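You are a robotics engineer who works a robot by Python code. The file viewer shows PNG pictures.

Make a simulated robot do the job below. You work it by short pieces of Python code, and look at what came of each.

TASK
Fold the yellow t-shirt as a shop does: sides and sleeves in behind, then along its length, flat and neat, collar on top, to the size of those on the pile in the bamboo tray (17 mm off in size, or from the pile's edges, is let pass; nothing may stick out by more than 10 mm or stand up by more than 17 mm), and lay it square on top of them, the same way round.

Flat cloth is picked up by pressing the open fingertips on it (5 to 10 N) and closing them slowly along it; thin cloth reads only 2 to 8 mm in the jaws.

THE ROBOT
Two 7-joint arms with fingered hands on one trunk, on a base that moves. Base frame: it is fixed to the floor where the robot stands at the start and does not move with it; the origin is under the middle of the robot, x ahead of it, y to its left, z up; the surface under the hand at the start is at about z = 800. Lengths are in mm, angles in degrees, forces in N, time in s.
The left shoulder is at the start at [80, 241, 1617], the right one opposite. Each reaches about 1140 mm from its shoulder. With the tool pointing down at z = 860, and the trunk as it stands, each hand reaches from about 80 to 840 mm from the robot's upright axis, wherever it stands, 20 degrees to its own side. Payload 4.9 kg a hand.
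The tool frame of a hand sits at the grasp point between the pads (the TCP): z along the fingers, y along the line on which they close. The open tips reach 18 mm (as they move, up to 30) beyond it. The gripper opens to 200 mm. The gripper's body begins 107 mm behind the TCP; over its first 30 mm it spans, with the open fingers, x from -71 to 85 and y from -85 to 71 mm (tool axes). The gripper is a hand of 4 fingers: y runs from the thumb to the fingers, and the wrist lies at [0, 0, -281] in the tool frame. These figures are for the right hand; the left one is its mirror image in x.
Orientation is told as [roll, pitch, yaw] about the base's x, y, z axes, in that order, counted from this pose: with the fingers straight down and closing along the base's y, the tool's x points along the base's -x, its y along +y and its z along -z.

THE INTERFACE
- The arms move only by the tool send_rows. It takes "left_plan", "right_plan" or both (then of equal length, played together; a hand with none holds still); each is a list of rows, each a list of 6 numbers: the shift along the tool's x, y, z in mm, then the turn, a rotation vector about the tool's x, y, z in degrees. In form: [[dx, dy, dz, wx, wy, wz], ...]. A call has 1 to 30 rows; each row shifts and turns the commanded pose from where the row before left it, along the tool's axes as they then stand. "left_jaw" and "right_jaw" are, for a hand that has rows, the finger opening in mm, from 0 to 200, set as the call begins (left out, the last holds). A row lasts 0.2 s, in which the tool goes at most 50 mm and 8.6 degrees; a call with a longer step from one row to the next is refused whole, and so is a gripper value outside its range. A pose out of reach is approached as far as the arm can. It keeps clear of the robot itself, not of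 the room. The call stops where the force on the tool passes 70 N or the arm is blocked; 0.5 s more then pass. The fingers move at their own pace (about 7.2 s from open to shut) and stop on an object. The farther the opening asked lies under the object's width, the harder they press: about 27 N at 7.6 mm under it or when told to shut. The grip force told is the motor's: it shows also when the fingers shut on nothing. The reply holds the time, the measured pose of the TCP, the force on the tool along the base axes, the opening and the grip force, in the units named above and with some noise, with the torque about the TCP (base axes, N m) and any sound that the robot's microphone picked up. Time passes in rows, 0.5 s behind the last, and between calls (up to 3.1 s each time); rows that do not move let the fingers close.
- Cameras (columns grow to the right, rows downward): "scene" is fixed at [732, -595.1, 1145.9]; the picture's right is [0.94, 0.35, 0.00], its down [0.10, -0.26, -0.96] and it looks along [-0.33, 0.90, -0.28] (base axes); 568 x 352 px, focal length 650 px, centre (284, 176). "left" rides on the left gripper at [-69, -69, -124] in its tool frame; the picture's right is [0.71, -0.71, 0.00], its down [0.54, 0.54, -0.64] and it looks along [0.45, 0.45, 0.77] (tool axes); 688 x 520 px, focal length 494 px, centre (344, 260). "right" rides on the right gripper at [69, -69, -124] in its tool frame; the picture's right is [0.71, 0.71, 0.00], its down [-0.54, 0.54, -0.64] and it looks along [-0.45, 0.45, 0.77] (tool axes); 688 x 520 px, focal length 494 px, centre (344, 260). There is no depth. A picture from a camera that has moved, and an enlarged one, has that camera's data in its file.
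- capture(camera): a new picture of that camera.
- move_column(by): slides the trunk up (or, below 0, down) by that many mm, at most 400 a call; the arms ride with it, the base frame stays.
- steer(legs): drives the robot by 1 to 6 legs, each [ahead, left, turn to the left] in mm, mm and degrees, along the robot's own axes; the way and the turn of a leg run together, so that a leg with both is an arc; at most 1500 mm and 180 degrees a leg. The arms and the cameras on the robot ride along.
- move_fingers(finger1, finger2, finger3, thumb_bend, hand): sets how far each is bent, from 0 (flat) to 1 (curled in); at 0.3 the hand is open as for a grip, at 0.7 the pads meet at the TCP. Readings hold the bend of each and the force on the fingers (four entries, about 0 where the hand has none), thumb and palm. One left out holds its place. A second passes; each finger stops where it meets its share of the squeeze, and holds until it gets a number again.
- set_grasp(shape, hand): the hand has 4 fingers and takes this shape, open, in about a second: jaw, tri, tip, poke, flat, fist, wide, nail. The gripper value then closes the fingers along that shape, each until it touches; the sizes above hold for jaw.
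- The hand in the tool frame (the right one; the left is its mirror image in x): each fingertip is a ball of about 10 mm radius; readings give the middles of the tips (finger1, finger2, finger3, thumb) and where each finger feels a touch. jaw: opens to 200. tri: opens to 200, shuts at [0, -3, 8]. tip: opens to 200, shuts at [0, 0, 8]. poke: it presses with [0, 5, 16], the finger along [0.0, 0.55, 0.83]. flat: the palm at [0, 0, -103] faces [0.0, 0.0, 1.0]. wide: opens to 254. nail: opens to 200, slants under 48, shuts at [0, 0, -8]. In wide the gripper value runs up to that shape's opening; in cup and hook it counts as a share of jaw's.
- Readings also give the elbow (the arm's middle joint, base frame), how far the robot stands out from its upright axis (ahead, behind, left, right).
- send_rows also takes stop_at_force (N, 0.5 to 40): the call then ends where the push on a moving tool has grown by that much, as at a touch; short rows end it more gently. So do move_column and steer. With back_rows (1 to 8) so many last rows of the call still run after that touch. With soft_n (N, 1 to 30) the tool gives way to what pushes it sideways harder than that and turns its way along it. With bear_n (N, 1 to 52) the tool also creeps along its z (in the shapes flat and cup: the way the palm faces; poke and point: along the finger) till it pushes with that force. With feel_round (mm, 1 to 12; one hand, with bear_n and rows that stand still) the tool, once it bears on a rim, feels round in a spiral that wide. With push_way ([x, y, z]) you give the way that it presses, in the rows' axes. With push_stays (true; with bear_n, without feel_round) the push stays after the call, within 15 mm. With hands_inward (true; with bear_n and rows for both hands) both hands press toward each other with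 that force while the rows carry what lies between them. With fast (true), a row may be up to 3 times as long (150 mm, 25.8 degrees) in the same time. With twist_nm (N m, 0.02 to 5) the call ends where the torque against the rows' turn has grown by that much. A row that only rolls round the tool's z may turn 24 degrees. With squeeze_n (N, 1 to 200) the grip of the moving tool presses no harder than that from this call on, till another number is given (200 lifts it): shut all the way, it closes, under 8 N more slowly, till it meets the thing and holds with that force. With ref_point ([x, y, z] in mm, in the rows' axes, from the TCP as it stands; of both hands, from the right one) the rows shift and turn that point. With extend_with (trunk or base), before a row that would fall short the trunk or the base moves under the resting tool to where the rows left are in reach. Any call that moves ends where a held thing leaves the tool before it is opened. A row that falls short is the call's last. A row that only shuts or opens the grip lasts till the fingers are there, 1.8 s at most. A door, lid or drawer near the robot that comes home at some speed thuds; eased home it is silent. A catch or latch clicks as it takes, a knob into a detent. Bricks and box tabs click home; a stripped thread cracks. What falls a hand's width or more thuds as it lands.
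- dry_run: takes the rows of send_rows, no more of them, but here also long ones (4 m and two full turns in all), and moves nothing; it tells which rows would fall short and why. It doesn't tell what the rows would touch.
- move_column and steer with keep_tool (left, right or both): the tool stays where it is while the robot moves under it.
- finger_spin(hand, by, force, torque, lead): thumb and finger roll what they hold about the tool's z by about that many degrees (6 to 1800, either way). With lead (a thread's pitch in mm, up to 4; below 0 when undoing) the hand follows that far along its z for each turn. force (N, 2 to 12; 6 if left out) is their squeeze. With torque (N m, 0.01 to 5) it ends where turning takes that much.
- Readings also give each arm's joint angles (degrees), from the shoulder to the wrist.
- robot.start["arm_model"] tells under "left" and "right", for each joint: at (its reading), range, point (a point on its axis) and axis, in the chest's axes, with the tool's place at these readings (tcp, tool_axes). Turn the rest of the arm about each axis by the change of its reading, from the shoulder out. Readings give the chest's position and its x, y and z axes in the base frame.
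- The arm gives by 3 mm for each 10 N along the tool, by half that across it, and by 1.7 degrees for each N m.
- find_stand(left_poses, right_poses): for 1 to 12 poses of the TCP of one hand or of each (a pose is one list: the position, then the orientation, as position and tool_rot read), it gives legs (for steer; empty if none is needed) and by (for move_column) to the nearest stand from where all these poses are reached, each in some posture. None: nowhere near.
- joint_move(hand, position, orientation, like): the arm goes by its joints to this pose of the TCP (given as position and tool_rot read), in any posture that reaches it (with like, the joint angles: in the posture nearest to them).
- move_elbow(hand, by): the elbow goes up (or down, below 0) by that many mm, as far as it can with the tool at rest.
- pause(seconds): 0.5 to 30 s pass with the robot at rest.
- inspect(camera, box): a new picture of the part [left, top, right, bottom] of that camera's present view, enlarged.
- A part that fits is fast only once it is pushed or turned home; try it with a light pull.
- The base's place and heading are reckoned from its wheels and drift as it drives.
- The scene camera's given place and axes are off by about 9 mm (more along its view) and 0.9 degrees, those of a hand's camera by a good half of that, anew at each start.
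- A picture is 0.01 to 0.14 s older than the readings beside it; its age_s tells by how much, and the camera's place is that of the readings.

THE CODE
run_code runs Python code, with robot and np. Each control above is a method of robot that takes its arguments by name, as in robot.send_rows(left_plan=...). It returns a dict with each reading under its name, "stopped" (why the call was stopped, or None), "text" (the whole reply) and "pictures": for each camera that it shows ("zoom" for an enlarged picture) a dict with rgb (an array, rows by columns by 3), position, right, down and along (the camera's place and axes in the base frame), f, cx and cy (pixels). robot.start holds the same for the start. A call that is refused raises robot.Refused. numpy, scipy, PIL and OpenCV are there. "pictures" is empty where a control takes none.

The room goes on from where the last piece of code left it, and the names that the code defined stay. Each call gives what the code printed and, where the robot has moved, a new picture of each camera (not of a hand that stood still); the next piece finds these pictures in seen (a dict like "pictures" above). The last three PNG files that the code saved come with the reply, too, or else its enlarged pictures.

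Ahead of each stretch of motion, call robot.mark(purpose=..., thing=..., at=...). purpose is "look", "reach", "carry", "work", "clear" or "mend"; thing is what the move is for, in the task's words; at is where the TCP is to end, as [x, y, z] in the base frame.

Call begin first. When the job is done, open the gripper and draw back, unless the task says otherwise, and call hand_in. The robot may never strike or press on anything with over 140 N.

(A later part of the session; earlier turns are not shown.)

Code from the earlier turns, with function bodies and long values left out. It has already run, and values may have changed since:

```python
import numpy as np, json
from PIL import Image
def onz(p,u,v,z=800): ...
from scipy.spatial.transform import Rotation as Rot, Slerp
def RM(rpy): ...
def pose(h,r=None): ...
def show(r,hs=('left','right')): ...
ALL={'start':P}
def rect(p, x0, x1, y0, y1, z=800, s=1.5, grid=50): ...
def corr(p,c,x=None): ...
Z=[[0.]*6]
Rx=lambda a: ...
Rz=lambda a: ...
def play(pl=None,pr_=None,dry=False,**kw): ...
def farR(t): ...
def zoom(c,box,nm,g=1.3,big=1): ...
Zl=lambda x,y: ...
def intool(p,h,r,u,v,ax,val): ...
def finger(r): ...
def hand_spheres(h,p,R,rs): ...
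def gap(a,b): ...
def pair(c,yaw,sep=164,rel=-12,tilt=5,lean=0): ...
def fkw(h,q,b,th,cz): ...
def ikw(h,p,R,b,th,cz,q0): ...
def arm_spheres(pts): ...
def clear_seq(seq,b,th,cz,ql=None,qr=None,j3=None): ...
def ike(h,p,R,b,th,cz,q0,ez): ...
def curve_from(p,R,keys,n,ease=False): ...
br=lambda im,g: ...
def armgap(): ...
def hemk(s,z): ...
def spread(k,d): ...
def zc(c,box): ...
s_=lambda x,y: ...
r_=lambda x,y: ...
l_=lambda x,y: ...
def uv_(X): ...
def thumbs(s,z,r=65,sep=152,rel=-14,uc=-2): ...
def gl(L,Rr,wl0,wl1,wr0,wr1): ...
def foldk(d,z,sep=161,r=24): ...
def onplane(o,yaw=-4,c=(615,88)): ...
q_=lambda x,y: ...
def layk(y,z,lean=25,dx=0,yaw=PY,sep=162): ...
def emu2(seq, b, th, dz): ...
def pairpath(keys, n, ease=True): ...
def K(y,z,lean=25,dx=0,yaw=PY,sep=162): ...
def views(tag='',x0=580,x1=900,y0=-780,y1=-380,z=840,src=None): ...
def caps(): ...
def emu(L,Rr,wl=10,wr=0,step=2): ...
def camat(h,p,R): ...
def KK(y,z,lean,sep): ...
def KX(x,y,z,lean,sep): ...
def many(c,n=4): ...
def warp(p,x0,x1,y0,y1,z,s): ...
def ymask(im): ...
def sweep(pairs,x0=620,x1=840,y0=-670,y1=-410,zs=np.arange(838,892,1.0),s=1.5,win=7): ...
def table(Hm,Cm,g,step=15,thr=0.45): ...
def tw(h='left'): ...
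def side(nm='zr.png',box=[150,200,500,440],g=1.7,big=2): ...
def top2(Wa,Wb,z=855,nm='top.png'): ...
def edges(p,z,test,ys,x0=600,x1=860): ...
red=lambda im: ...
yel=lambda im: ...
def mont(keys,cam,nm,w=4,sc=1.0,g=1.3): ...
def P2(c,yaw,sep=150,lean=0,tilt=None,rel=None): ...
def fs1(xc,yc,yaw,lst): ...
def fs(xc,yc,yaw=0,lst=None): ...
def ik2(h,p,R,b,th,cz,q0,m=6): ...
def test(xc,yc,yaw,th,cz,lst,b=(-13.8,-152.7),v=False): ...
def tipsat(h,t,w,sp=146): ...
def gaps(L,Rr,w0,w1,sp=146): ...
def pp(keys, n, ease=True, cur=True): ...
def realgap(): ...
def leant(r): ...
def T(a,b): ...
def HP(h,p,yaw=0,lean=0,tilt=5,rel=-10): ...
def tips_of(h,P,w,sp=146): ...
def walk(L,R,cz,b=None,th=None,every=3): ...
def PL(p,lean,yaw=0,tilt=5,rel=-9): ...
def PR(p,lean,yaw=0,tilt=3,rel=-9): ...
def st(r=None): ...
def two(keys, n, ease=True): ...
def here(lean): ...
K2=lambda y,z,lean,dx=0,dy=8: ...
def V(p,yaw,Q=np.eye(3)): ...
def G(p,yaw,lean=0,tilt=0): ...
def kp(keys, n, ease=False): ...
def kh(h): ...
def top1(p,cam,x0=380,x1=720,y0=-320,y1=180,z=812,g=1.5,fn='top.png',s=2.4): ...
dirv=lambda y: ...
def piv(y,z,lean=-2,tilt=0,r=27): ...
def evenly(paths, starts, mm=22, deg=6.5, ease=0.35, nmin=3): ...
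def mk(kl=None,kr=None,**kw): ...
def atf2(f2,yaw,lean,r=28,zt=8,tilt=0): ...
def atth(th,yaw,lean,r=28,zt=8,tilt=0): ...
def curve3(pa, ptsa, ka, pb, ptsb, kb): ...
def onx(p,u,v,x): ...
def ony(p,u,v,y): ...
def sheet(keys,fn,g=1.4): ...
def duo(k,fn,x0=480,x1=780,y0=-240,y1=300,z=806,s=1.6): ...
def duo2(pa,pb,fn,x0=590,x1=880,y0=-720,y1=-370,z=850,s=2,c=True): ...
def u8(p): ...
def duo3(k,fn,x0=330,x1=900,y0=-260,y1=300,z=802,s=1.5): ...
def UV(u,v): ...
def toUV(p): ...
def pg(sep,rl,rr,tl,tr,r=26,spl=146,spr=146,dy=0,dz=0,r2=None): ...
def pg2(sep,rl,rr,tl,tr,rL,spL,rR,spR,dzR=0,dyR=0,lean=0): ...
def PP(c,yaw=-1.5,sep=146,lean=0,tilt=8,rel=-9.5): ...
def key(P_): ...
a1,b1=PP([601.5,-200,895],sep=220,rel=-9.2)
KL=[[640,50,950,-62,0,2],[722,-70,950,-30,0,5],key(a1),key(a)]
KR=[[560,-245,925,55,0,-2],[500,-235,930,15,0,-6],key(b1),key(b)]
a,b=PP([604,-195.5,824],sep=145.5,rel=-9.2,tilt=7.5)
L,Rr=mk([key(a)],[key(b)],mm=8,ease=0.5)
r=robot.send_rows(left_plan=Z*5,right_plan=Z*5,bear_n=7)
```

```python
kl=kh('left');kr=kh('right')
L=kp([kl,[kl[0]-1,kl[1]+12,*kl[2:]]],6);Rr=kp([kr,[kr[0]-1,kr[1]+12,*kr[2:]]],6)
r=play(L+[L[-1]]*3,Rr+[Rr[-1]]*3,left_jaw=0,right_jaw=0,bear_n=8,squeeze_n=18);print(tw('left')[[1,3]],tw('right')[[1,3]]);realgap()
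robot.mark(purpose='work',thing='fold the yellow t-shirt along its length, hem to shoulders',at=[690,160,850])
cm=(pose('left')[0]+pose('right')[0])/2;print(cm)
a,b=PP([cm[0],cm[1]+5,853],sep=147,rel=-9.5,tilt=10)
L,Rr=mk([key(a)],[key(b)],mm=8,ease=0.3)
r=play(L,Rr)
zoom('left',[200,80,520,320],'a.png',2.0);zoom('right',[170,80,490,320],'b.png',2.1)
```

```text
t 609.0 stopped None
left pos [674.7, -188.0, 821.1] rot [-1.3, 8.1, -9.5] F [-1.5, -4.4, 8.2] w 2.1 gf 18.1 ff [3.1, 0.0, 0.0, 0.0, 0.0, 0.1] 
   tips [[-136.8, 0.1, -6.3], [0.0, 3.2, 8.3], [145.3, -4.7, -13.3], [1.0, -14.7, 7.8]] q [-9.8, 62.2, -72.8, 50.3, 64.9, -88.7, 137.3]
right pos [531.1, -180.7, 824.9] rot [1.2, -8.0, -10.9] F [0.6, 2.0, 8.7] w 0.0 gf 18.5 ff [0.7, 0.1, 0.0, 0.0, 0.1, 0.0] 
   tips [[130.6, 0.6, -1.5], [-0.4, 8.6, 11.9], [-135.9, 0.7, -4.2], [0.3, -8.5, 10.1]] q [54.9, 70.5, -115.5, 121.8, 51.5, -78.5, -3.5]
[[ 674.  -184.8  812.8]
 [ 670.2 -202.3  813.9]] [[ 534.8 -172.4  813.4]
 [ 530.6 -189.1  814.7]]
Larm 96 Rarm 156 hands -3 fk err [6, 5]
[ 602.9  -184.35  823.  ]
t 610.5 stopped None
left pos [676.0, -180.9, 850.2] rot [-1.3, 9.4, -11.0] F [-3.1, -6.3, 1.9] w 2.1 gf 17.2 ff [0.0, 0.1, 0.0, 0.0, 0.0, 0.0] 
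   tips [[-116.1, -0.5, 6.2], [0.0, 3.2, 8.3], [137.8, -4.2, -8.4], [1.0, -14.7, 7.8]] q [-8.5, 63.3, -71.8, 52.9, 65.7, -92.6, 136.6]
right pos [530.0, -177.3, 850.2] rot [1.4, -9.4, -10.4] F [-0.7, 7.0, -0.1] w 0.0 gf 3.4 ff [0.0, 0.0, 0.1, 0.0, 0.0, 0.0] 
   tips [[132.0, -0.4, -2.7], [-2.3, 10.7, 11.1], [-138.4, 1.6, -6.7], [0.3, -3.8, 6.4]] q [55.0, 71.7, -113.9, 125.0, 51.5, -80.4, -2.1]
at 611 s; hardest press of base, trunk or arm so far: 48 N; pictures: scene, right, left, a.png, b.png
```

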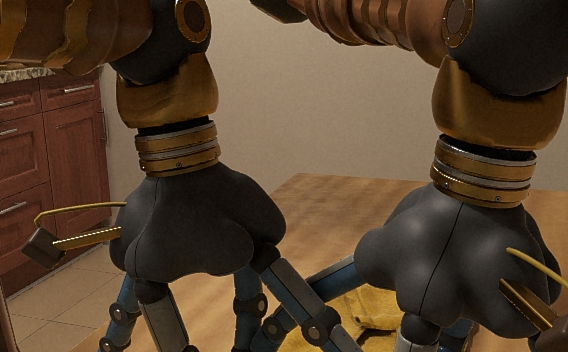

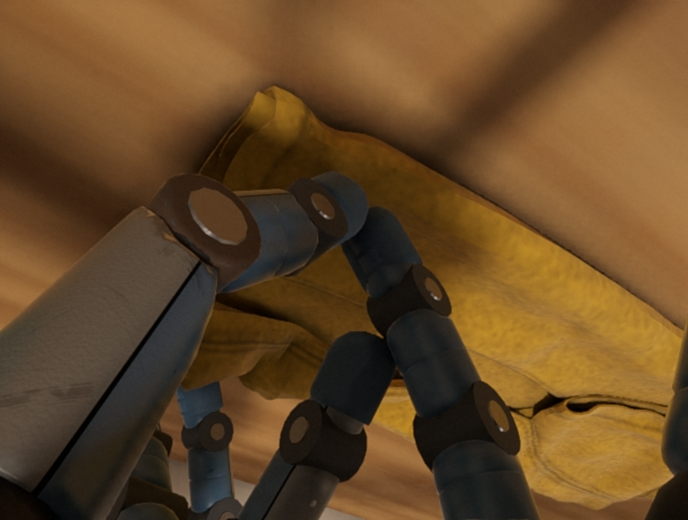

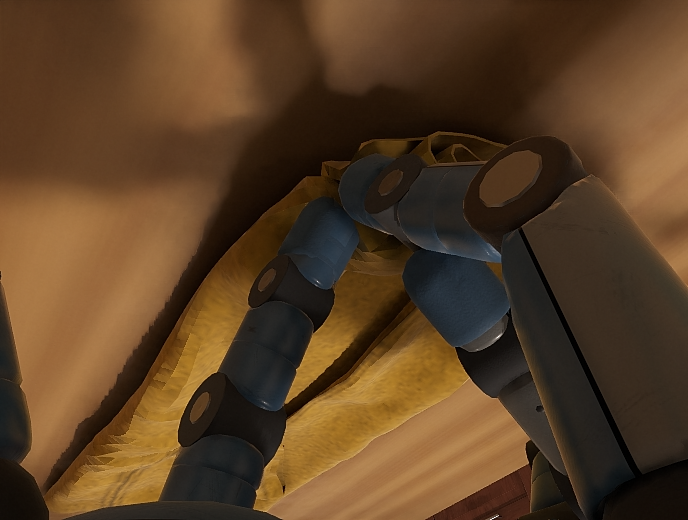

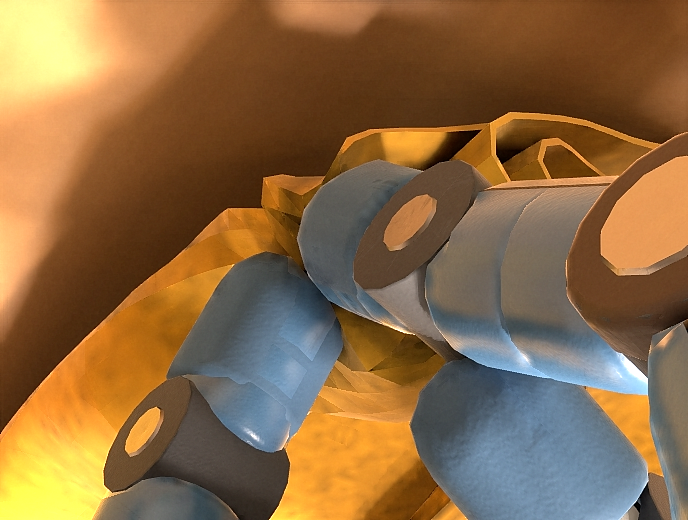

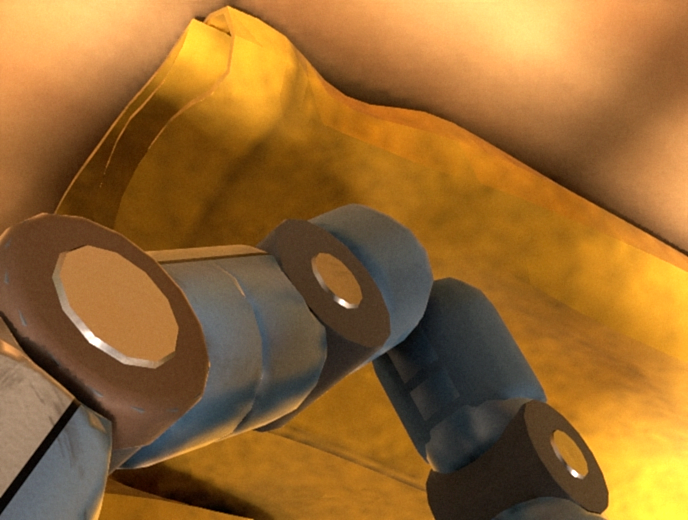

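```python
pl,Rl=pose('left')
res=[]
for yl in (-35,-25,-11,0,8,16):
  for tl in (6,12):
    for yr in (-55,-45,-35,-25):
      for tr in (0,-5):
        gs=[]
        for zl,rr,sp,pr_,zr in ((850,28,146,(537,-192),822),(850,10,130,(541,-186),822),(850,10,116,(541,-186),850),(845,20,146,(541,-181),845)):
            a=G([678,-181,zl],yl,0,tl);b=G([*pr_,zr],yr,0,tr)
            gs.append(round(gap(hand_spheres('left',*a,[116 if zl>845 else 146,10 if zl>845 else 20]*2),hand_spheres('right',*b,[sp,rr]*2))))
        res.append((min(gs),yl,tl,yr,tr,gs))
res.sort(reverse=True)
for x in res[:22]: print(x)
```

```text
(5, 16, 6, -55, -5, [6, 5, 17, 13])
(3, 16, 12, -45, -5, [5, 3, 10, 4])
(3, 16, 12, -55, -5, [3, 3, 19, 13])
(3, 8, 6, -45, -5, [4, 3, 5, 5])
(2, 8, 6, -35, -5, [6, 2, 7, 3])
(1, 16, 6, -45, -5, [8, 1, 11, 5])
(1, 8, 6, -55, -5, [3, 1, 2, 7])
(0, 8, 12, -35, -5, [2, 0, 10, 4])
(0, 8, 12, -45, -5, [1, 0, 8, 13])
(0, -35, 12, -55, 0, [10, 8, 6, 0])
(-1, -35, 12, -55, -5, [6, 5, 3, -1])
(-2, 16, 6, -45, 0, [-1, -2, 12, 6])
(-2, 8, 12, -55, -5, [0, -2, 4, 16])
(-2, -35, 12, -45, 0, [3, 4, 0, -2])
(-2, -35, 6, -55, 0, [9, 6, 6, -2])
(-3, 0, 12, -35, -5, [1, 0, -3, 11])
(-3, -35, 6, -45, 0, [1, 5, 3, -3])
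(-3, -35, 6, -55, -5, [6, 5, 5, -3])
(-4, 16, 6, -55, 0, [-2, -4, 13, 11])
(-4, -35, 12, -45, -5, [1, 2, -1, -4])
(-4, -35, 6, -45, -5, [-1, 3, 2, -4])
(-5, 16, 12, -45, 0, [-3, -5, 12, 4])
at 611 s; hardest press of base, trunk or arm so far: 48 N; pictures: none, as the robot has not moved
```

```python
res=[]
for yl in (-55,-45,-35,0,8,16):
  for tl in (8,14,20):
    for yr in (-55,-45,-35,-10,0,8):
      for tr in (0,-6):
        gs=[]
        for zl,rr,sp,pr_,zr in ((860,28,146,(536,-196),822),(860,10,130,(533,-198),822),(860,10,116,(533,-195),850)):
            a=HP('left',[678,-181,zl],0,0,tl,yl);b=G([*pr_,zr],yr,0,tr)
            gs.append(round(gap(hand_spheres('left',*a,[116,10]*2),hand_spheres('right',*b,[sp,rr]*2))))
        res.append((min(gs),yl,tl,yr,tr,gs,round(min(x[2]-x[3] for x in hand_spheres('left',*a,[116,10]*2)))))
res.sort(reverse=True)
for x in res[:25]: print(x)
P=caps()
br(rect(corr(P['right'],'right'),490,720,-250,-20,z=807,s=3.4,grid=20),1.8).save('tr.png')
```

```text
(47, -55, 20, -55, -6, [47, 51, 56], 822)
(45, -55, 14, -55, -6, [45, 48, 49], 828)
(41, -55, 20, -45, -6, [42, 47, 41], 822)
(40, -55, 20, -45, 0, [40, 42, 41], 822)
(39, -55, 20, -55, 0, [39, 41, 54], 822)
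(37, -55, 14, -45, 0, [37, 39, 37], 828)
(37, -55, 14, -45, -6, [38, 42, 37], 828)
(36, -45, 20, -55, 0, [36, 46, 41], 817)
(36, -55, 14, -55, 0, [36, 38, 43], 828)
(35, -55, 8, -55, -6, [39, 41, 35], 835)
(34, -55, 8, -45, -6, [34, 38, 34], 835)
(33, -45, 20, -55, -6, [33, 43, 40], 817)
(33, -45, 14, -55, 0, [33, 45, 39], 825)
(30, -45, 14, -55, -6, [30, 41, 37], 825)
(29, -45, 20, -45, 0, [29, 43, 38], 817)
(29, -45, 8, -55, -6, [29, 39, 35], 833)
(29, -55, 8, -55, 0, [29, 32, 29], 835)
(28, -45, 8, -55, 0, [32, 39, 28], 833)
(28, -55, 8, -45, 0, [30, 32, 28], 835)
(27, -45, 20, -45, -6, [27, 42, 36], 817)
(26, -55, 20, -35, -6, [27, 33, 26], 822)
(25, -45, 20, -35, 0, [25, 34, 25], 817)
(25, -45, 20, -35, -6, [25, 32, 28], 817)
(25, -45, 14, -45, 0, [25, 41, 35], 825)
(25, -55, 20, -35, 0, [31, 35, 25], 822)
at 612 s; hardest press of base, trunk or arm so far: 48 N; pictures: tr.png
```

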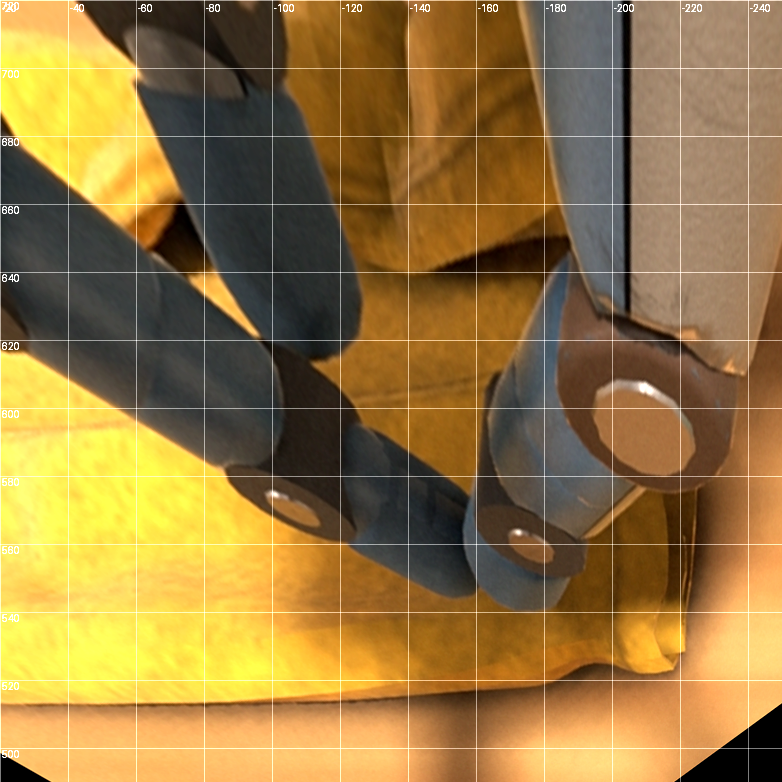

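```python
res=[]
for yl in (-60,-50,-40,-11,-4,3,10):
  for tl in (10,16,22):
   for zl,yy in ((852,-181),(870,-172)):
    for yr in (-32,-25,-18,-10,0,8):
        gs=[];d=np.array([-np.sin(np.radians(yr)),np.cos(np.radians(yr))]);th0=np.array([530,-214.])
        a=HP('left',[680,yy,zl],0,0,tl,yl);HA=hand_spheres('left',*a,[116,10]*2)
        for rr,sp,off,zr in ((28,146,28,822),(18,146,34,822),(10,130,38,822),(10,116,38,822),(10,116,44,850)):
            b=G([*(th0+d*off),zr],yr,0,-6)
            gs.append(round(gap(HA,hand_spheres('right',*b,[sp,rr]*2))))
        res.append((min(gs),yl,tl,zl,yr,gs,round((HA[:,2]-HA[:,3]).min())))
res.sort(reverse=True)
for x in res[:24]: print(x)
print([x for x in res if x[1]>-20][:8])
```

```text
(8, -40, 22, 870, -32, [22, 20, 19, 19, 8], 821)
(6, -40, 22, 870, -25, [20, 17, 17, 20, 6], 821)
(6, -60, 22, 870, -32, [29, 24, 23, 24, 6], 833)
(5, -50, 22, 870, -32, [26, 21, 22, 25, 5], 827)
(3, -40, 16, 870, -32, [18, 16, 17, 17, 3], 830)
(2, -11, 22, 852, -25, [5, 3, 2, 2, 4], 794)
(2, -60, 16, 870, -32, [24, 19, 17, 19, 2], 839)
(1, -40, 22, 852, -32, [9, 10, 11, 11, 1], 803)
(1, -40, 16, 870, -25, [14, 11, 13, 16, 1], 830)
(1, -50, 22, 870, -25, [19, 15, 16, 18, 1], 827)
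(0, -4, 22, 852, -25, [4, 1, 0, 0, 3], 793)
(0, -11, 16, 852, -25, [3, 1, 0, 0, 0], 805)
(0, -50, 16, 870, -32, [21, 17, 17, 19, 0], 834)
(-1, -4, 10, 852, -25, [2, 0, -1, -1, 1], 816)
(-1, -60, 22, 870, -25, [21, 17, 16, 19, -1], 833)
(-1, -60, 22, 852, -32, [15, 9, 8, 11, -1], 815)
(-2, -11, 22, 852, -32, [3, 0, -2, -2, 3], 794)
(-2, -40, 10, 870, -32, [13, 11, 12, 15, -2], 839)
(-2, -50, 22, 852, -32, [13, 8, 7, 10, -2], 809)
(-2, -50, 16, 852, 8, [-2, 2, 13, 21, 25], 816)
(-2, -50, 10, 852, 8, [-2, 2, 13, 20, 25], 823)
(-2, -60, 22, 870, -18, [15, 10, 10, 14, -2], 833)
(-2, -60, 22, 852, 8, [-2, 3, 11, 19, 22], 815)
(-2, -60, 16, 852, 8, [-2, 3, 11, 18, 21], 821)
[(2, -11, 22, 852, -25, [5, 3, 2, 2, 4], 794), (0, -4, 22, 852, -25, [4, 1, 0, 0, 3], 793), (0, -11, 16, 852, -25, [3, 1, 0, 0, 0], 805), (-1, -4, 10, 852, -25, [2, 0, -1, -1, 1], 816), (-2, -11, 22, 852, -32, [3, 0, -2, -2, 3], 794), (-3, 3, 10, 852, -32, [-1, -2, -3, -3, 4], 816), (-3, -4, 22, 852, -32, [0, -1, -3, -3, 11], 793), (-3, -4, 16, 852, -25, [2, -1, -3, -3, 3], 805)]
at 612 s; hardest press of base, trunk or arm so far: 48 N; pictures: none, as the robot has not moved
```

```python
res=[]
for yl in (-55,-48,-42,-35):
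  for tl in (8,13):
   for zl,yy in ((848,-184),(848,-192),(858,-186)):
    for yr in (10,14,18):
        gs=[];d=np.array([-np.sin(np.radians(yr)),np.cos(np.radians(yr))]);f0=np.array([527,-160.])
        a=HP('left',[679,yy,zl],0,0,tl,yl);HA=hand_spheres('left',*a,[116,10]*2)
        for rr,sp,off,zr in ((28,146,28,850),(28,146,28,822),(18,146,21,822),(10,130,15,822),(10,116,15,822),(10,116,22,850)):
            b=G([*(f0-d*off),zr],yr,0,-6)
            gs.append(round(gap(HA,hand_spheres('right',*b,[sp,rr]*2))))
        res.append((min(gs[1:]),yl,tl,zl,yy,yr,gs,round((HA[:,2]-HA[:,3]).min())))
res.sort(reverse=True)
for x in res[:16]: print(x)
print([x for x in res if x[1]>-45][:5])
```

```text
(18, -55, 13, 858, -186, 18, [19, 18, 24, 24, 25, 23], 827)
(18, -55, 8, 858, -186, 18, [18, 18, 23, 22, 24, 20], 833)
(15, -55, 13, 848, -184, 18, [19, 15, 21, 23, 26, 22], 817)
(15, -55, 13, 848, -192, 18, [12, 21, 17, 17, 18, 15], 817)
(15, -55, 8, 848, -184, 18, [17, 15, 21, 19, 22, 20], 823)
(13, -48, 13, 858, -186, 18, [15, 15, 20, 16, 17, 13], 825)
(13, -55, 13, 848, -192, 14, [19, 13, 19, 21, 24, 21], 817)
(13, -55, 8, 848, -192, 18, [10, 19, 14, 13, 16, 13], 823)
(13, -55, 8, 848, -192, 14, [17, 13, 18, 17, 20, 19], 823)
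(12, -48, 13, 848, -184, 18, [14, 12, 16, 15, 17, 14], 815)
(11, -48, 8, 858, -186, 18, [13, 15, 17, 14, 16, 11], 832)
(11, -48, 8, 848, -184, 18, [12, 12, 13, 11, 14, 12], 822)
(10, -48, 13, 848, -192, 14, [14, 10, 15, 13, 15, 12], 815)
(9, -48, 8, 848, -192, 14, [11, 9, 12, 10, 13, 10], 822)
(8, -55, 13, 858, -186, 14, [13, 8, 15, 26, 30, 24], 827)
(8, -55, 8, 858, -186, 14, [12, 8, 15, 27, 30, 24], 833)
[(6, -42, 13, 858, -186, 18, [7, 12, 14, 10, 11, 6], 823), (5, -42, 13, 858, -186, 14, [7, 5, 11, 16, 17, 11], 823), (5, -42, 13, 848, -184, 18, [8, 9, 10, 8, 10, 5], 813), (5, -42, 8, 858, -186, 14, [6, 5, 11, 14, 16, 9], 830), (4, -42, 8, 848, -184, 18, [5, 9, 7, 6, 8, 4], 820)]
at 612 s; hardest press of base, trunk or arm so far: 48 N; pictures: none, as the robot has not moved
```

```python
robot.mark(purpose='mend',thing='near hem corner of the yellow t-shirt',at=[535,-187,822])
kl=kh('left');kr=kh('right')
KL=[[677,-181,851,*kl[3:]],key(HP('left',[678,-183,852],0,0,10,-14)),key(HP('left',[679,-186,852],0,0,11,-42)),key(HP('left',[679,-188,852],0,0,12,-52)),key(HP('left',[679,-188,852],0,0,12,-52))]
KR=[[490,-174,853,-10,0,-9],[448,-176,858,-6,0,-8],[445,-186,862,8,0,-7],[490,-190,858,16,0,-6],[535,-187,850,17,0,-6]]
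L,Rr=mk(KL,KR,mm=14,deg=4.5,ease=0.3);print(len(L))
print([round(gap(hand_spheres('left',*x,[120,10]*2),hand_spheres('right',*y,[146,min(28,10+2.8*i)]*2))) for i,(x,y) in enumerate(zip(L,Rr))]);walk(L,Rr,1361,every=6)
```

```text
20
[2, 0, 1, 4, 7, 7, 10, 16, 21, 25, 28, 32, 33, 30, 26, 22, 17, 15, 16, 18]
0 l e0 elb[465, 139, 1176] q[-10, 64, -71, 50, 66, -92, 135] r e0 elb[345, -559, 1205] q[55, 72, -115, 125, 51, -81, -2] 112
6 l e0 elb[466, 135, 1179] q[-10, 64, -71, 49, 67, -92, 130] r e0 elb[329, -574, 1210] q[58, 73, -119, 135, 49, -83, 0] 163
12 l e0 elb[467, 125, 1187] q[-11, 65, -73, 46, 70, -91, 99] r e0 elb[332, -586, 1245] q[58, 77, -121, 134, 53, -76, -16] 170
18 l e0 elb[466, 120, 1190] q[-12, 66, -73, 44, 71, -91, 91] r e0 elb[361, -567, 1260] q[54, 79, -117, 123, 60, -71, -30] 112
19 l e0 elb[466, 120, 1190] q[-12, 66, -73, 44, 71, -91, 91] r e0 elb[366, -563, 1260] q[53, 79, -117, 121, 61, -71, -31] 104
at 612 s; hardest press of base, trunk or arm so far: 48 N; pictures: none, as the robot has not moved
```

```python
r=play(L,Rr,right_jaw=36)
if r:
    st();realgap();P=caps();ALL['x2']=P
    a_=br(rect(corr(P['left'],'left'),490,720,-250,-20,z=807,s=3.4,grid=20),1.7);b_=br(rect(corr(P['right'],'right'),490,720,-250,-20,z=807,s=3.4,grid=20),1.8)
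    im=Image.new('RGB',(a_.width*2,a_.height));im.paste(a_,(0,0));im.paste(b_,(a_.width,0));im.save('top.png')
    zoom('left',[180,60,540,330],'a.png',2.0,big=1.3)
```

```text
t 616.3 stopped None
left pos [679.8, -186.7, 851.5] rot [-9.9, 7.2, -54.0] F [-1.2, -1.4, 1.2] w 1.3 gf 18.5 ff [0.0, 0.0, 0.0, 0.1, 0.1, 0.1] 
   tips [[-115.1, 0.7, 6.3], [0.8, 2.5, 8.1], [115.5, -0.4, 6.8], [1.0, -14.7, 7.8]] q [-10.7, 65.5, -73.1, 46.9, 70.8, -91.6, 91.2]
right pos [533.9, -188.9, 850.1] rot [0.2, -6.4, 16.3] F [-2.2, -0.6, 0.4] w 35.9 gf 0.1 ff [0.1, 0.0, 0.1, 0.1, 0.0, 0.0] 
   tips [[146.1, -0.5, -12.8], [0.2, 27.1, 7.5], [-143.0, 0.0, -11.6], [0.1, -28.1, 8.2]] q [53.8, 79.1, -116.6, 122.8, 59.7, -71.2, -29.4]
elbows [469.0, 130.0, 1187.0] [361.0, -567.0, 1259.0] chest [-1.5, -0.5, 1361.5] base [-8.4, 2.2, 0.3] []
Larm 111 Rarm 167 hands 20 fk err [7, 6]
at 616 s; hardest press of base, trunk or arm so far: 48 N; pictures: scene, right, left, top.png, a.png
```

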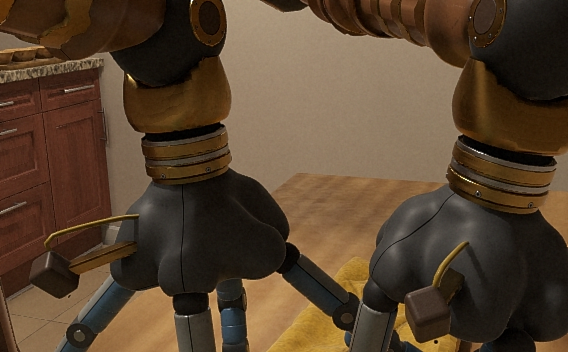

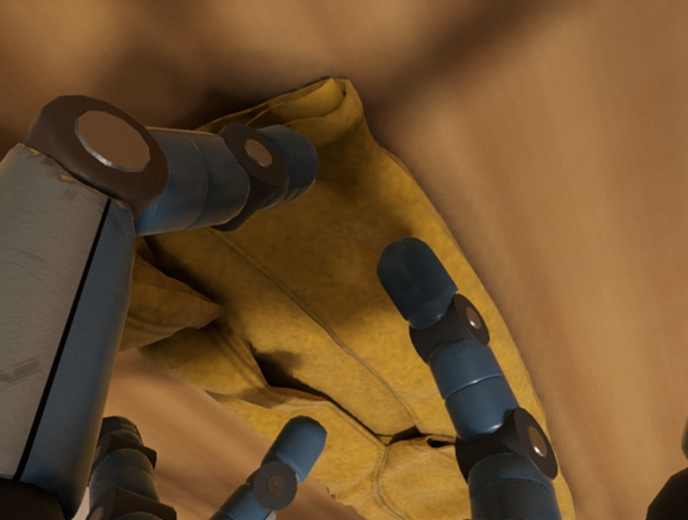

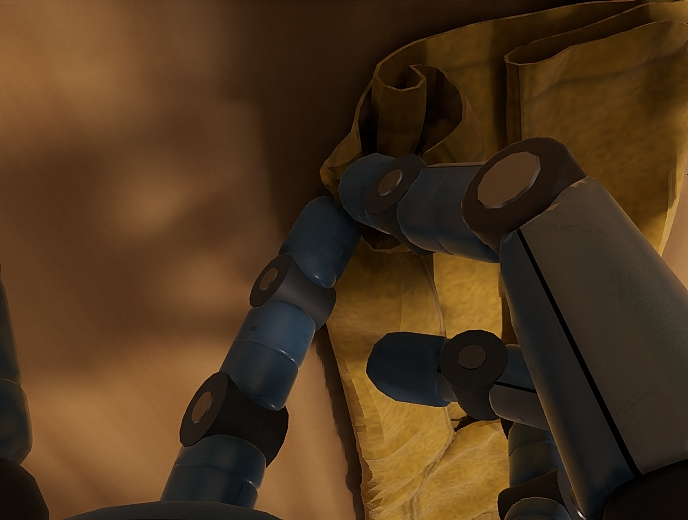

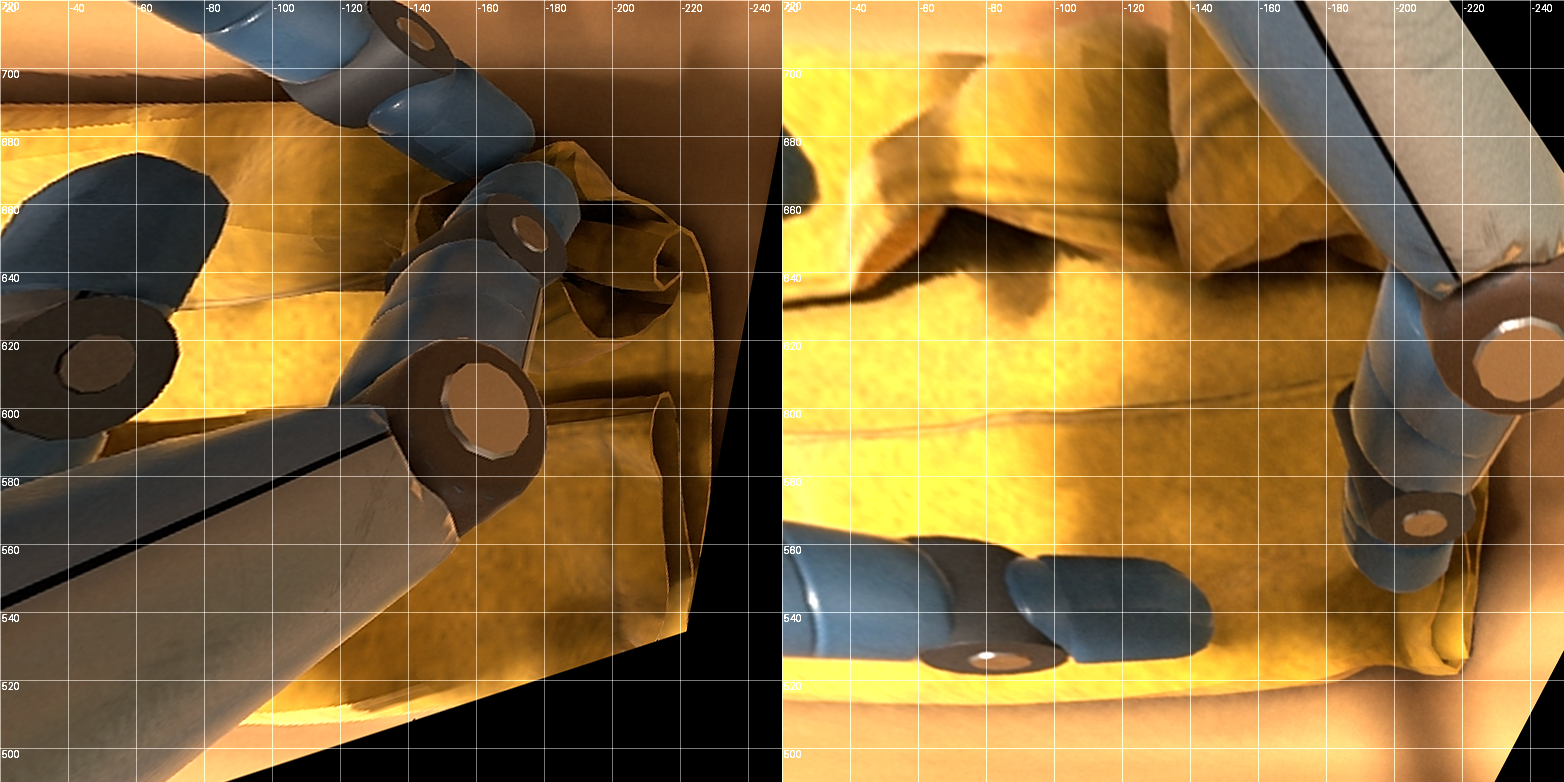

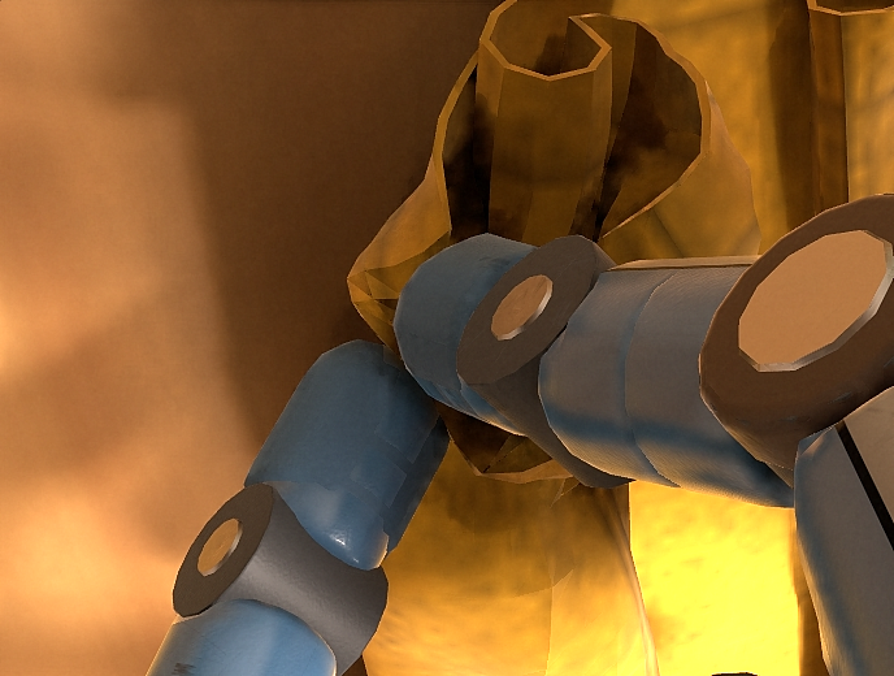

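```python
_,Rr=mk(None,[[535,-185.5,824,16,0,-5.5]],mm=8,ease=0.5)
r=play(None,Rr)
r=robot.send_rows(right_plan=Z*5,bear_n=8);show(r,('right',));print(tw('right'))
k=kh('right')
Rr=kp([k,[k[0]-1.5,k[1]+13,*k[2:]]],7)
r=play(None,Rr+[Rr[-1]]*3,right_jaw=0,bear_n=8,squeeze_n=18);print(tw('right')[[1,3]]);realgap()
k=kh('right')
_,Rr=mk(None,[[k[0]-1,k[1]+2,848,16,0,-7]],mm=8,ease=0.3)
r=play(None,Rr);realgap()
zoom('right',[170,80,490,320],'b.png',2.1,big=1.3)
```

```text
t 617.6 stopped None
left pos [679.7, -186.6, 851.5] rot [-9.9, 7.2, -54.0] F [-1.1, -1.4, 1.1] w 1.3 gf 18.3 ff [0.0, 0.0, 0.1, 0.1, 0.0, 0.1] 
   tips [[-115.1, 0.7, 6.3], [0.8, 2.5, 8.1], [115.5, -0.4, 6.8], [1.0, -14.7, 7.8]] q [-10.7, 65.5, -73.1, 46.8, 70.7, -91.6, 91.2]
right pos [535.2, -185.1, 823.8] rot [-0.2, -5.3, 16.3] F [-1.6, 0.0, 3.4] w 35.9 gf 0.1 ff [0.0, 0.1, 0.0, 0.0, 0.0, 0.0] 
   tips [[146.1, -0.5, -12.8], [0.2, 27.1, 7.5], [-143.0, 0.0, -11.6], [0.1, -28.1, 8.2]] q [52.0, 77.5, -118.4, 119.7, 58.8, -70.3, -29.6]
t 619.1 stopped None
right pos [535.3, -185.4, 822.2] rot [-0.2, -5.4, 16.3] F [-2.0, -0.2, 7.1] w 36.8 gf 0.1 ff [0.0, 0.1, 0.0, 0.1, 0.0, 0.0] 
   tips [[146.1, -0.5, -12.8], [0.2, 27.1, 7.5], [-143.0, 0.0, -11.6], [0.1, -28.1, 8.2]] q [52.1, 77.4, -118.6, 119.6, 58.6, -70.1, -29.6]
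[[ 394.7 -227.   821.2]
 [ 528.2 -159.3  814.6]
 [ 670.9 -145.7  847.2]
 [ 543.8 -212.2  814.1]]
t 621.7 stopped None
left pos [679.6, -186.7, 851.6] rot [-9.9, 7.2, -54.0] F [-1.4, -1.6, 1.3] w 1.3 gf 17.8 ff [0.1, 0.0, 0.1, 0.0, 0.0, 0.0] 
   tips [[-115.1, 0.7, 6.3], [0.8, 2.5, 8.1], [115.5, -0.4, 6.8], [1.0, -14.7, 7.8]] q [-10.8, 65.5, -73.1, 46.7, 70.8, -91.5, 91.1]
right pos [533.7, -173.1, 822.7] rot [-0.2, -5.3, 16.2] F [-2.1, -1.1, 7.3] w 1.5 gf 18.1 ff [1.6, 0.1, 0.1, 0.1, 0.1, 0.1] 
   tips [[120.8, -0.1, 3.1], [0.3, 12.5, 7.6], [-119.2, -1.0, 4.7], [0.2, -10.8, 8.0]] q [50.8, 76.8, -118.1, 119.5, 58.4, -71.0, -28.4]
[[ 530.6 -161.   815.1]
 [ 537.2 -183.3  814.8]]
Larm 101 Rarm 144 hands 22 fk err [7, 6]
t 623.4 stopped None
left pos [679.8, -186.7, 851.5] rot [-9.9, 7.2, -54.0] F [-1.4, -1.6, 1.2] w 1.3 gf 18.2 ff [0.1, 0.0, 0.0, 0.0, 0.0, 0.0] 
   tips [[-115.1, 0.7, 6.3], [0.8, 2.5, 8.1], [115.5, -0.4, 6.8], [1.0, -14.7, 7.8]] q [-10.7, 65.5, -73.1, 46.8, 70.8, -91.6, 91.2]
right pos [532.8, -170.8, 846.1] rot [0.3, -6.9, 15.6] F [-2.1, 0.1, 0.6] w 1.5 gf 18.4 ff [0.0, 0.0, 0.0, 0.0, 0.0, 0.0] 
   tips [[116.1, -0.3, 5.9], [0.3, 12.5, 7.6], [-116.0, -0.3, 5.9], [0.2, -10.8, 8.0]] q [52.0, 77.8, -116.5, 122.6, 58.2, -71.9, -26.7]
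Larm 104 Rarm 166 hands 14 fk err [7, 6]
at 623 s; hardest press of base, trunk or arm so far: 48 N; pictures: scene, right, b.png
```

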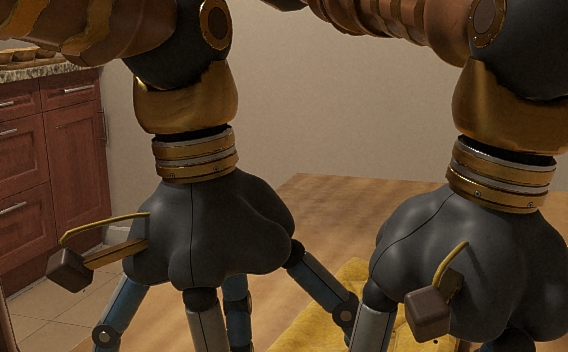

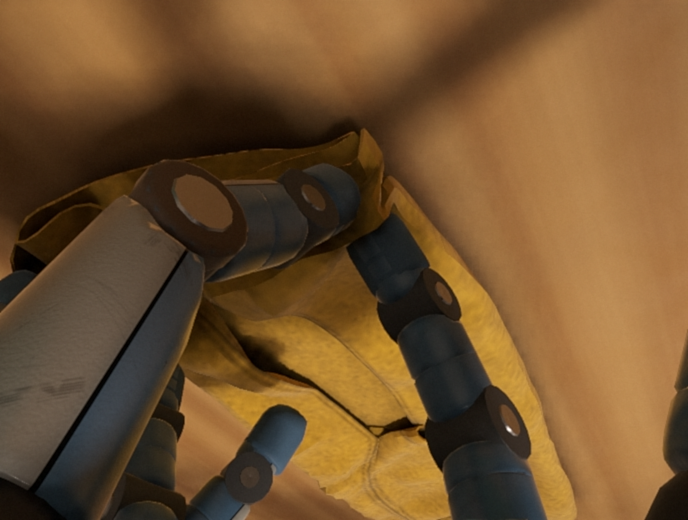

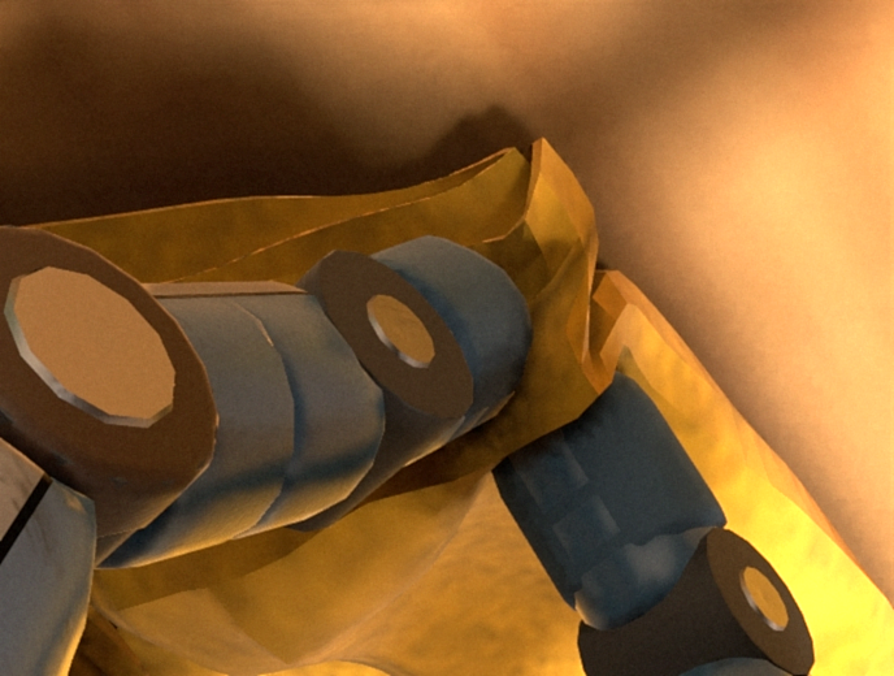

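```python
robot.mark(purpose='work',thing='fold the yellow t-shirt along its length, hem to shoulders',at=[691,158,853])
pl,Rl=pose('left');pq,Rq=pose('right')
RL0=HP('left',[0,0,0],0,0,12,-52)[1];RR0=G([0,0,0],16,0,-7)[1]
def HK(yl,yr,z,lean,dxl=0,dxr=0):
    xl=679.5+(yl+187)*(691-679.5)/345+dxl;xr=532.5+(yr+171)*(543-532.5)/325+dxr
    return key((np.array([xl,yl,z]),Rx(-lean)@RL0)),key((np.array([xr,yr,z]),Rx(-lean)@RR0))
ks=[HK(-145,-133,897,2),HK(-78,-70,940,7),HK(-5,-2,955,12),HK(75,74,920,18),HK(126,123,875,22),HK(146,142,856,24)]
L,Rr=mk([k[0] for k in ks],[k[1] for k in ks],mm=19,ease=0.4);print(len(L))
gaps(L,Rr,(0,0),(0,0),sp=116);walk(L,Rr,1361,every=5)
```

```text
22
gap [14, 14, 14, 14, 15, 15, 16, 17, 18, 20, 21, 23, 24, 25, 26, 26, 25, 25, 24, 24, 24, 23]
maxx 787 low [817, 827]
0 l e0 elb[470, 132, 1191] q[-11, 66, -73, 46, 71, -92, 91] r e0 elb[375, -552, 1254] q[51, 78, -116, 122, 60, -72, -27] 103
5 l e0 elb[482, 222, 1185] q[2, 65, -72, 64, 72, -97, 95] r e0 elb[428, -500, 1282] q[42, 81, -109, 124, 65, -81, -20] 111
10 l e0 elb[464, 331, 1165] q[18, 62, -71, 78, 74, -100, 92] r e0 elb[493, -384, 1301] q[25, 83, -103, 117, 72, -90, -12] 105
15 l e0 elb[417, 406, 1126] q[31, 56, -71, 82, 75, -98, 81] r e0 elb[514, -252, 1283] q[7, 81, -104, 101, 73, -95, -10] 77
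20 l e0 elb[380, 434, 1098] q[38, 52, -72, 78, 75, -95, 69] r e0 elb[501, -160, 1252] q[-5, 77, -106, 86, 73, -95, -12] 43
21 l e0 elb[375, 436, 1094] q[38, 51, -72, 77, 75, -94, 68] r e0 elb[497, -146, 1247] q[-7, 76, -106, 83, 73, -95, -13] 37
at 623 s; hardest press of base, trunk or arm so far: 48 N; pictures: none, as the robot has not moved
```

```python
r=play(L,Rr)
if r:
    st();realgap();P=caps();ALL['x3']=P;ALL['x3s']=dict(seen)
    a_=br(rect(corr(P['left'],'left'),490,740,-60,260,z=808,s=2.4,grid=20),1.6);b_=br(rect(corr(P['right'],'right'),490,740,-60,260,z=808,s=2.4,grid=20),1.6)
    im=Image.new('RGB',(a_.width*2,a_.height));im.paste(a_,(0,0));im.paste(b_,(a_.width,0));im.save('top.png')
    s_b=robot.inspect(camera='scene',box=[280,190,540,352])['pictures']['zoom'];br(Image.fromarray(s_b['rgb']),1.6).resize((1136,704),Image.BICUBIC).save('a.png')
```

```text
t 629.0 stopped None
left pos [691.0, 147.4, 856.1] rot [-23.9, -11.9, -52.1] F [0.7, -1.2, 0.6] w 1.3 gf 18.1 ff [0.1, 0.0, 0.0, 0.0, 0.0, 0.0] 
   tips [[-115.1, 0.7, 6.3], [0.5, 3.2, 8.0], [114.6, -0.4, 7.4], [1.0, -14.7, 7.8]] q [39.3, 51.3, -72.1, 78.8, 74.7, -94.1, 68.3]
right pos [541.0, 142.8, 854.6] rot [-23.1, -0.3, 17.7] F [-1.5, 0.1, 0.0] w 1.5 gf 18.0 ff [0.0, 0.0, 0.1, 0.0, 0.0, 0.0] 
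   tips [[116.1, -0.3, 5.9], [1.4, 12.3, 8.3], [-116.0, -0.3, 5.9], [0.2, -10.8, 8.0]] q [-6.4, 76.3, -106.2, 84.8, 71.8, -95.6, -11.7]
elbows [371.0, 440.0, 1092.0] [497.0, -149.0, 1245.0] chest [-1.5, 4.5, 1361.7] base [-8.4, 2.2, 0.3] []
Larm 38 Rarm 170 hands 25 fk err [7, 6]
at 630 s; hardest press of base, trunk or arm so far: 48 N; pictures: scene, right, left, top.png, a.png
```

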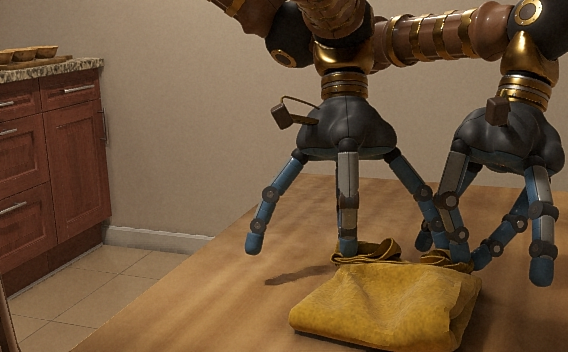

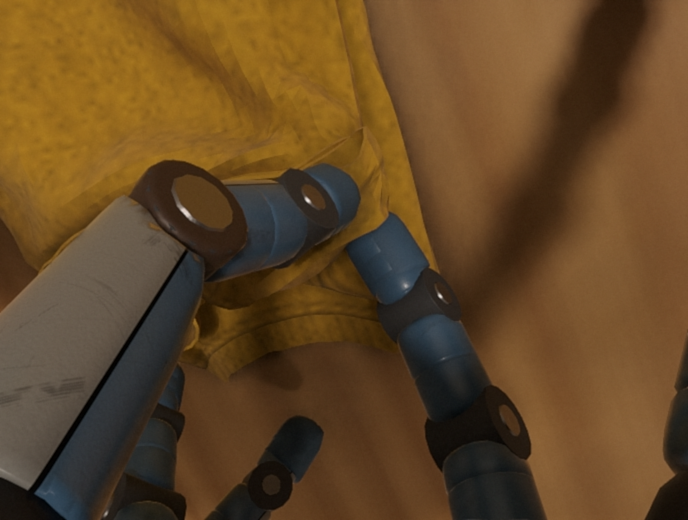

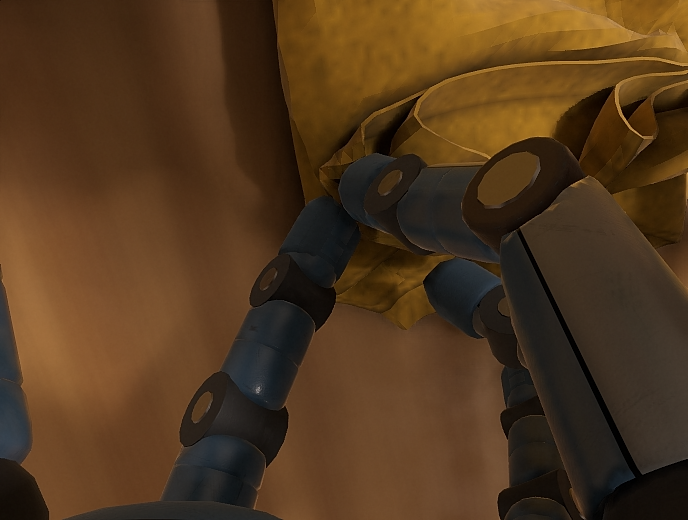

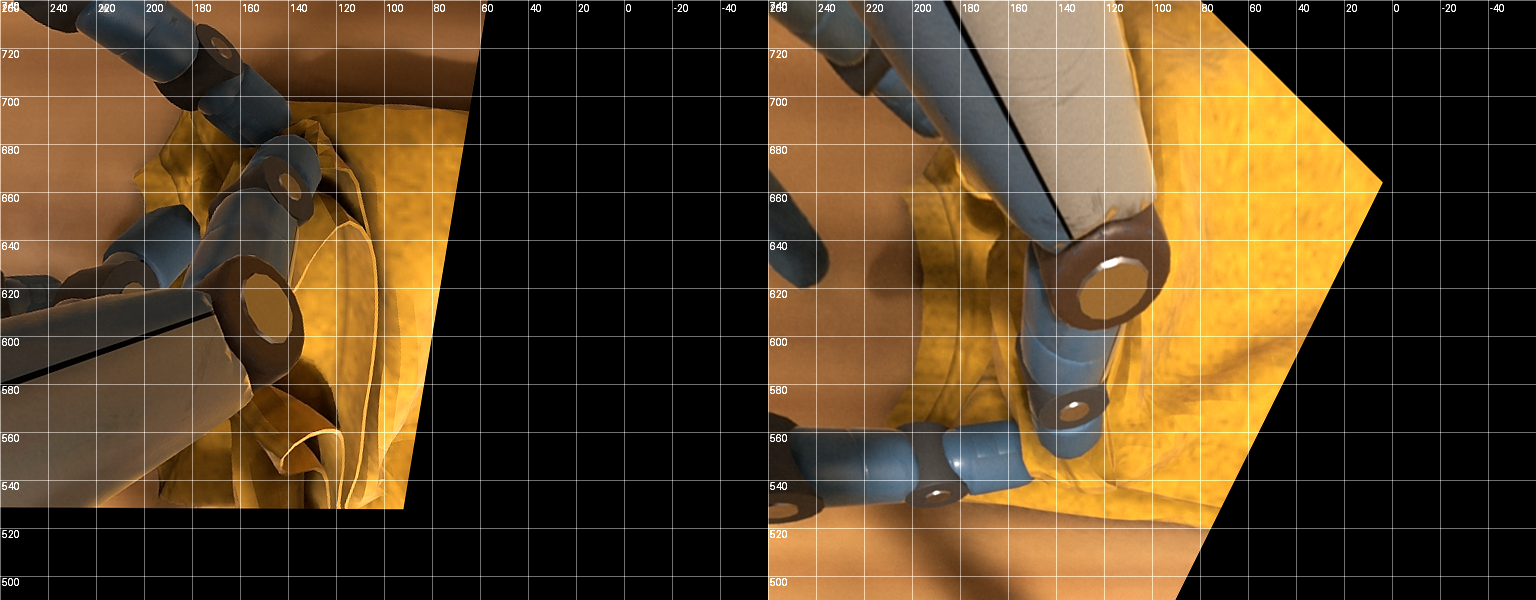

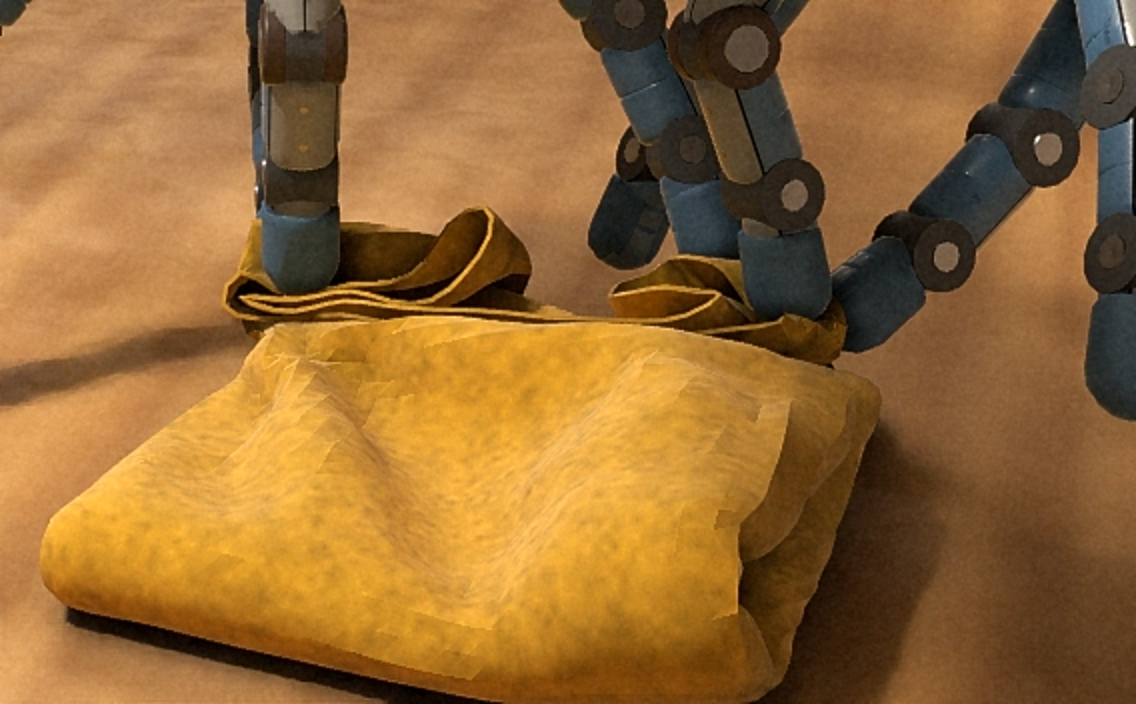

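```python
sB=corr(s_b,'scene');k_=s_b['rgb'].shape[1]/1136
for uv,zz in [((70,607),803),((250,652),803),((450,700),803),((42,555),814),((780,680),812),((878,400),812),((225,298),835),((845,330),835)]:
    print(uv,onz(sB,uv[0]*k_,uv[1]*k_,zz).round().tolist())
print([ony(sB,u*k_,v*k_,y).round().tolist() for u,v,y in [(400,318,95),(640,355,70),(300,360,70),(470,590,10),(100,490,0),(700,540,5)]])
```

```text
(70, 607) [522.0, -0.0, 803.0]
(250, 652) [570.0, -7.0, 803.0]
(450, 700) [620.0, -13.0, 803.0]
(42, 555) [514.0, 3.0, 814.0]
(780, 680) [692.0, 4.0, 812.0]
(878, 400) [703.0, 167.0, 812.0]
(225, 298) [525.0, 127.0, 835.0]
(845, 330) [693.0, 159.0, 835.0]
[[583.0, 95.0, 850.0], [649.0, 70.0, 859.0], [562.0, 70.0, 845.0], [619.0, 10.0, 819.0], [530.0, 0.0, 836.0], [672.0, 5.0, 844.0]]
at 630 s; hardest press of base, trunk or arm so far: 48 N; pictures: none, as the robot has not moved
```

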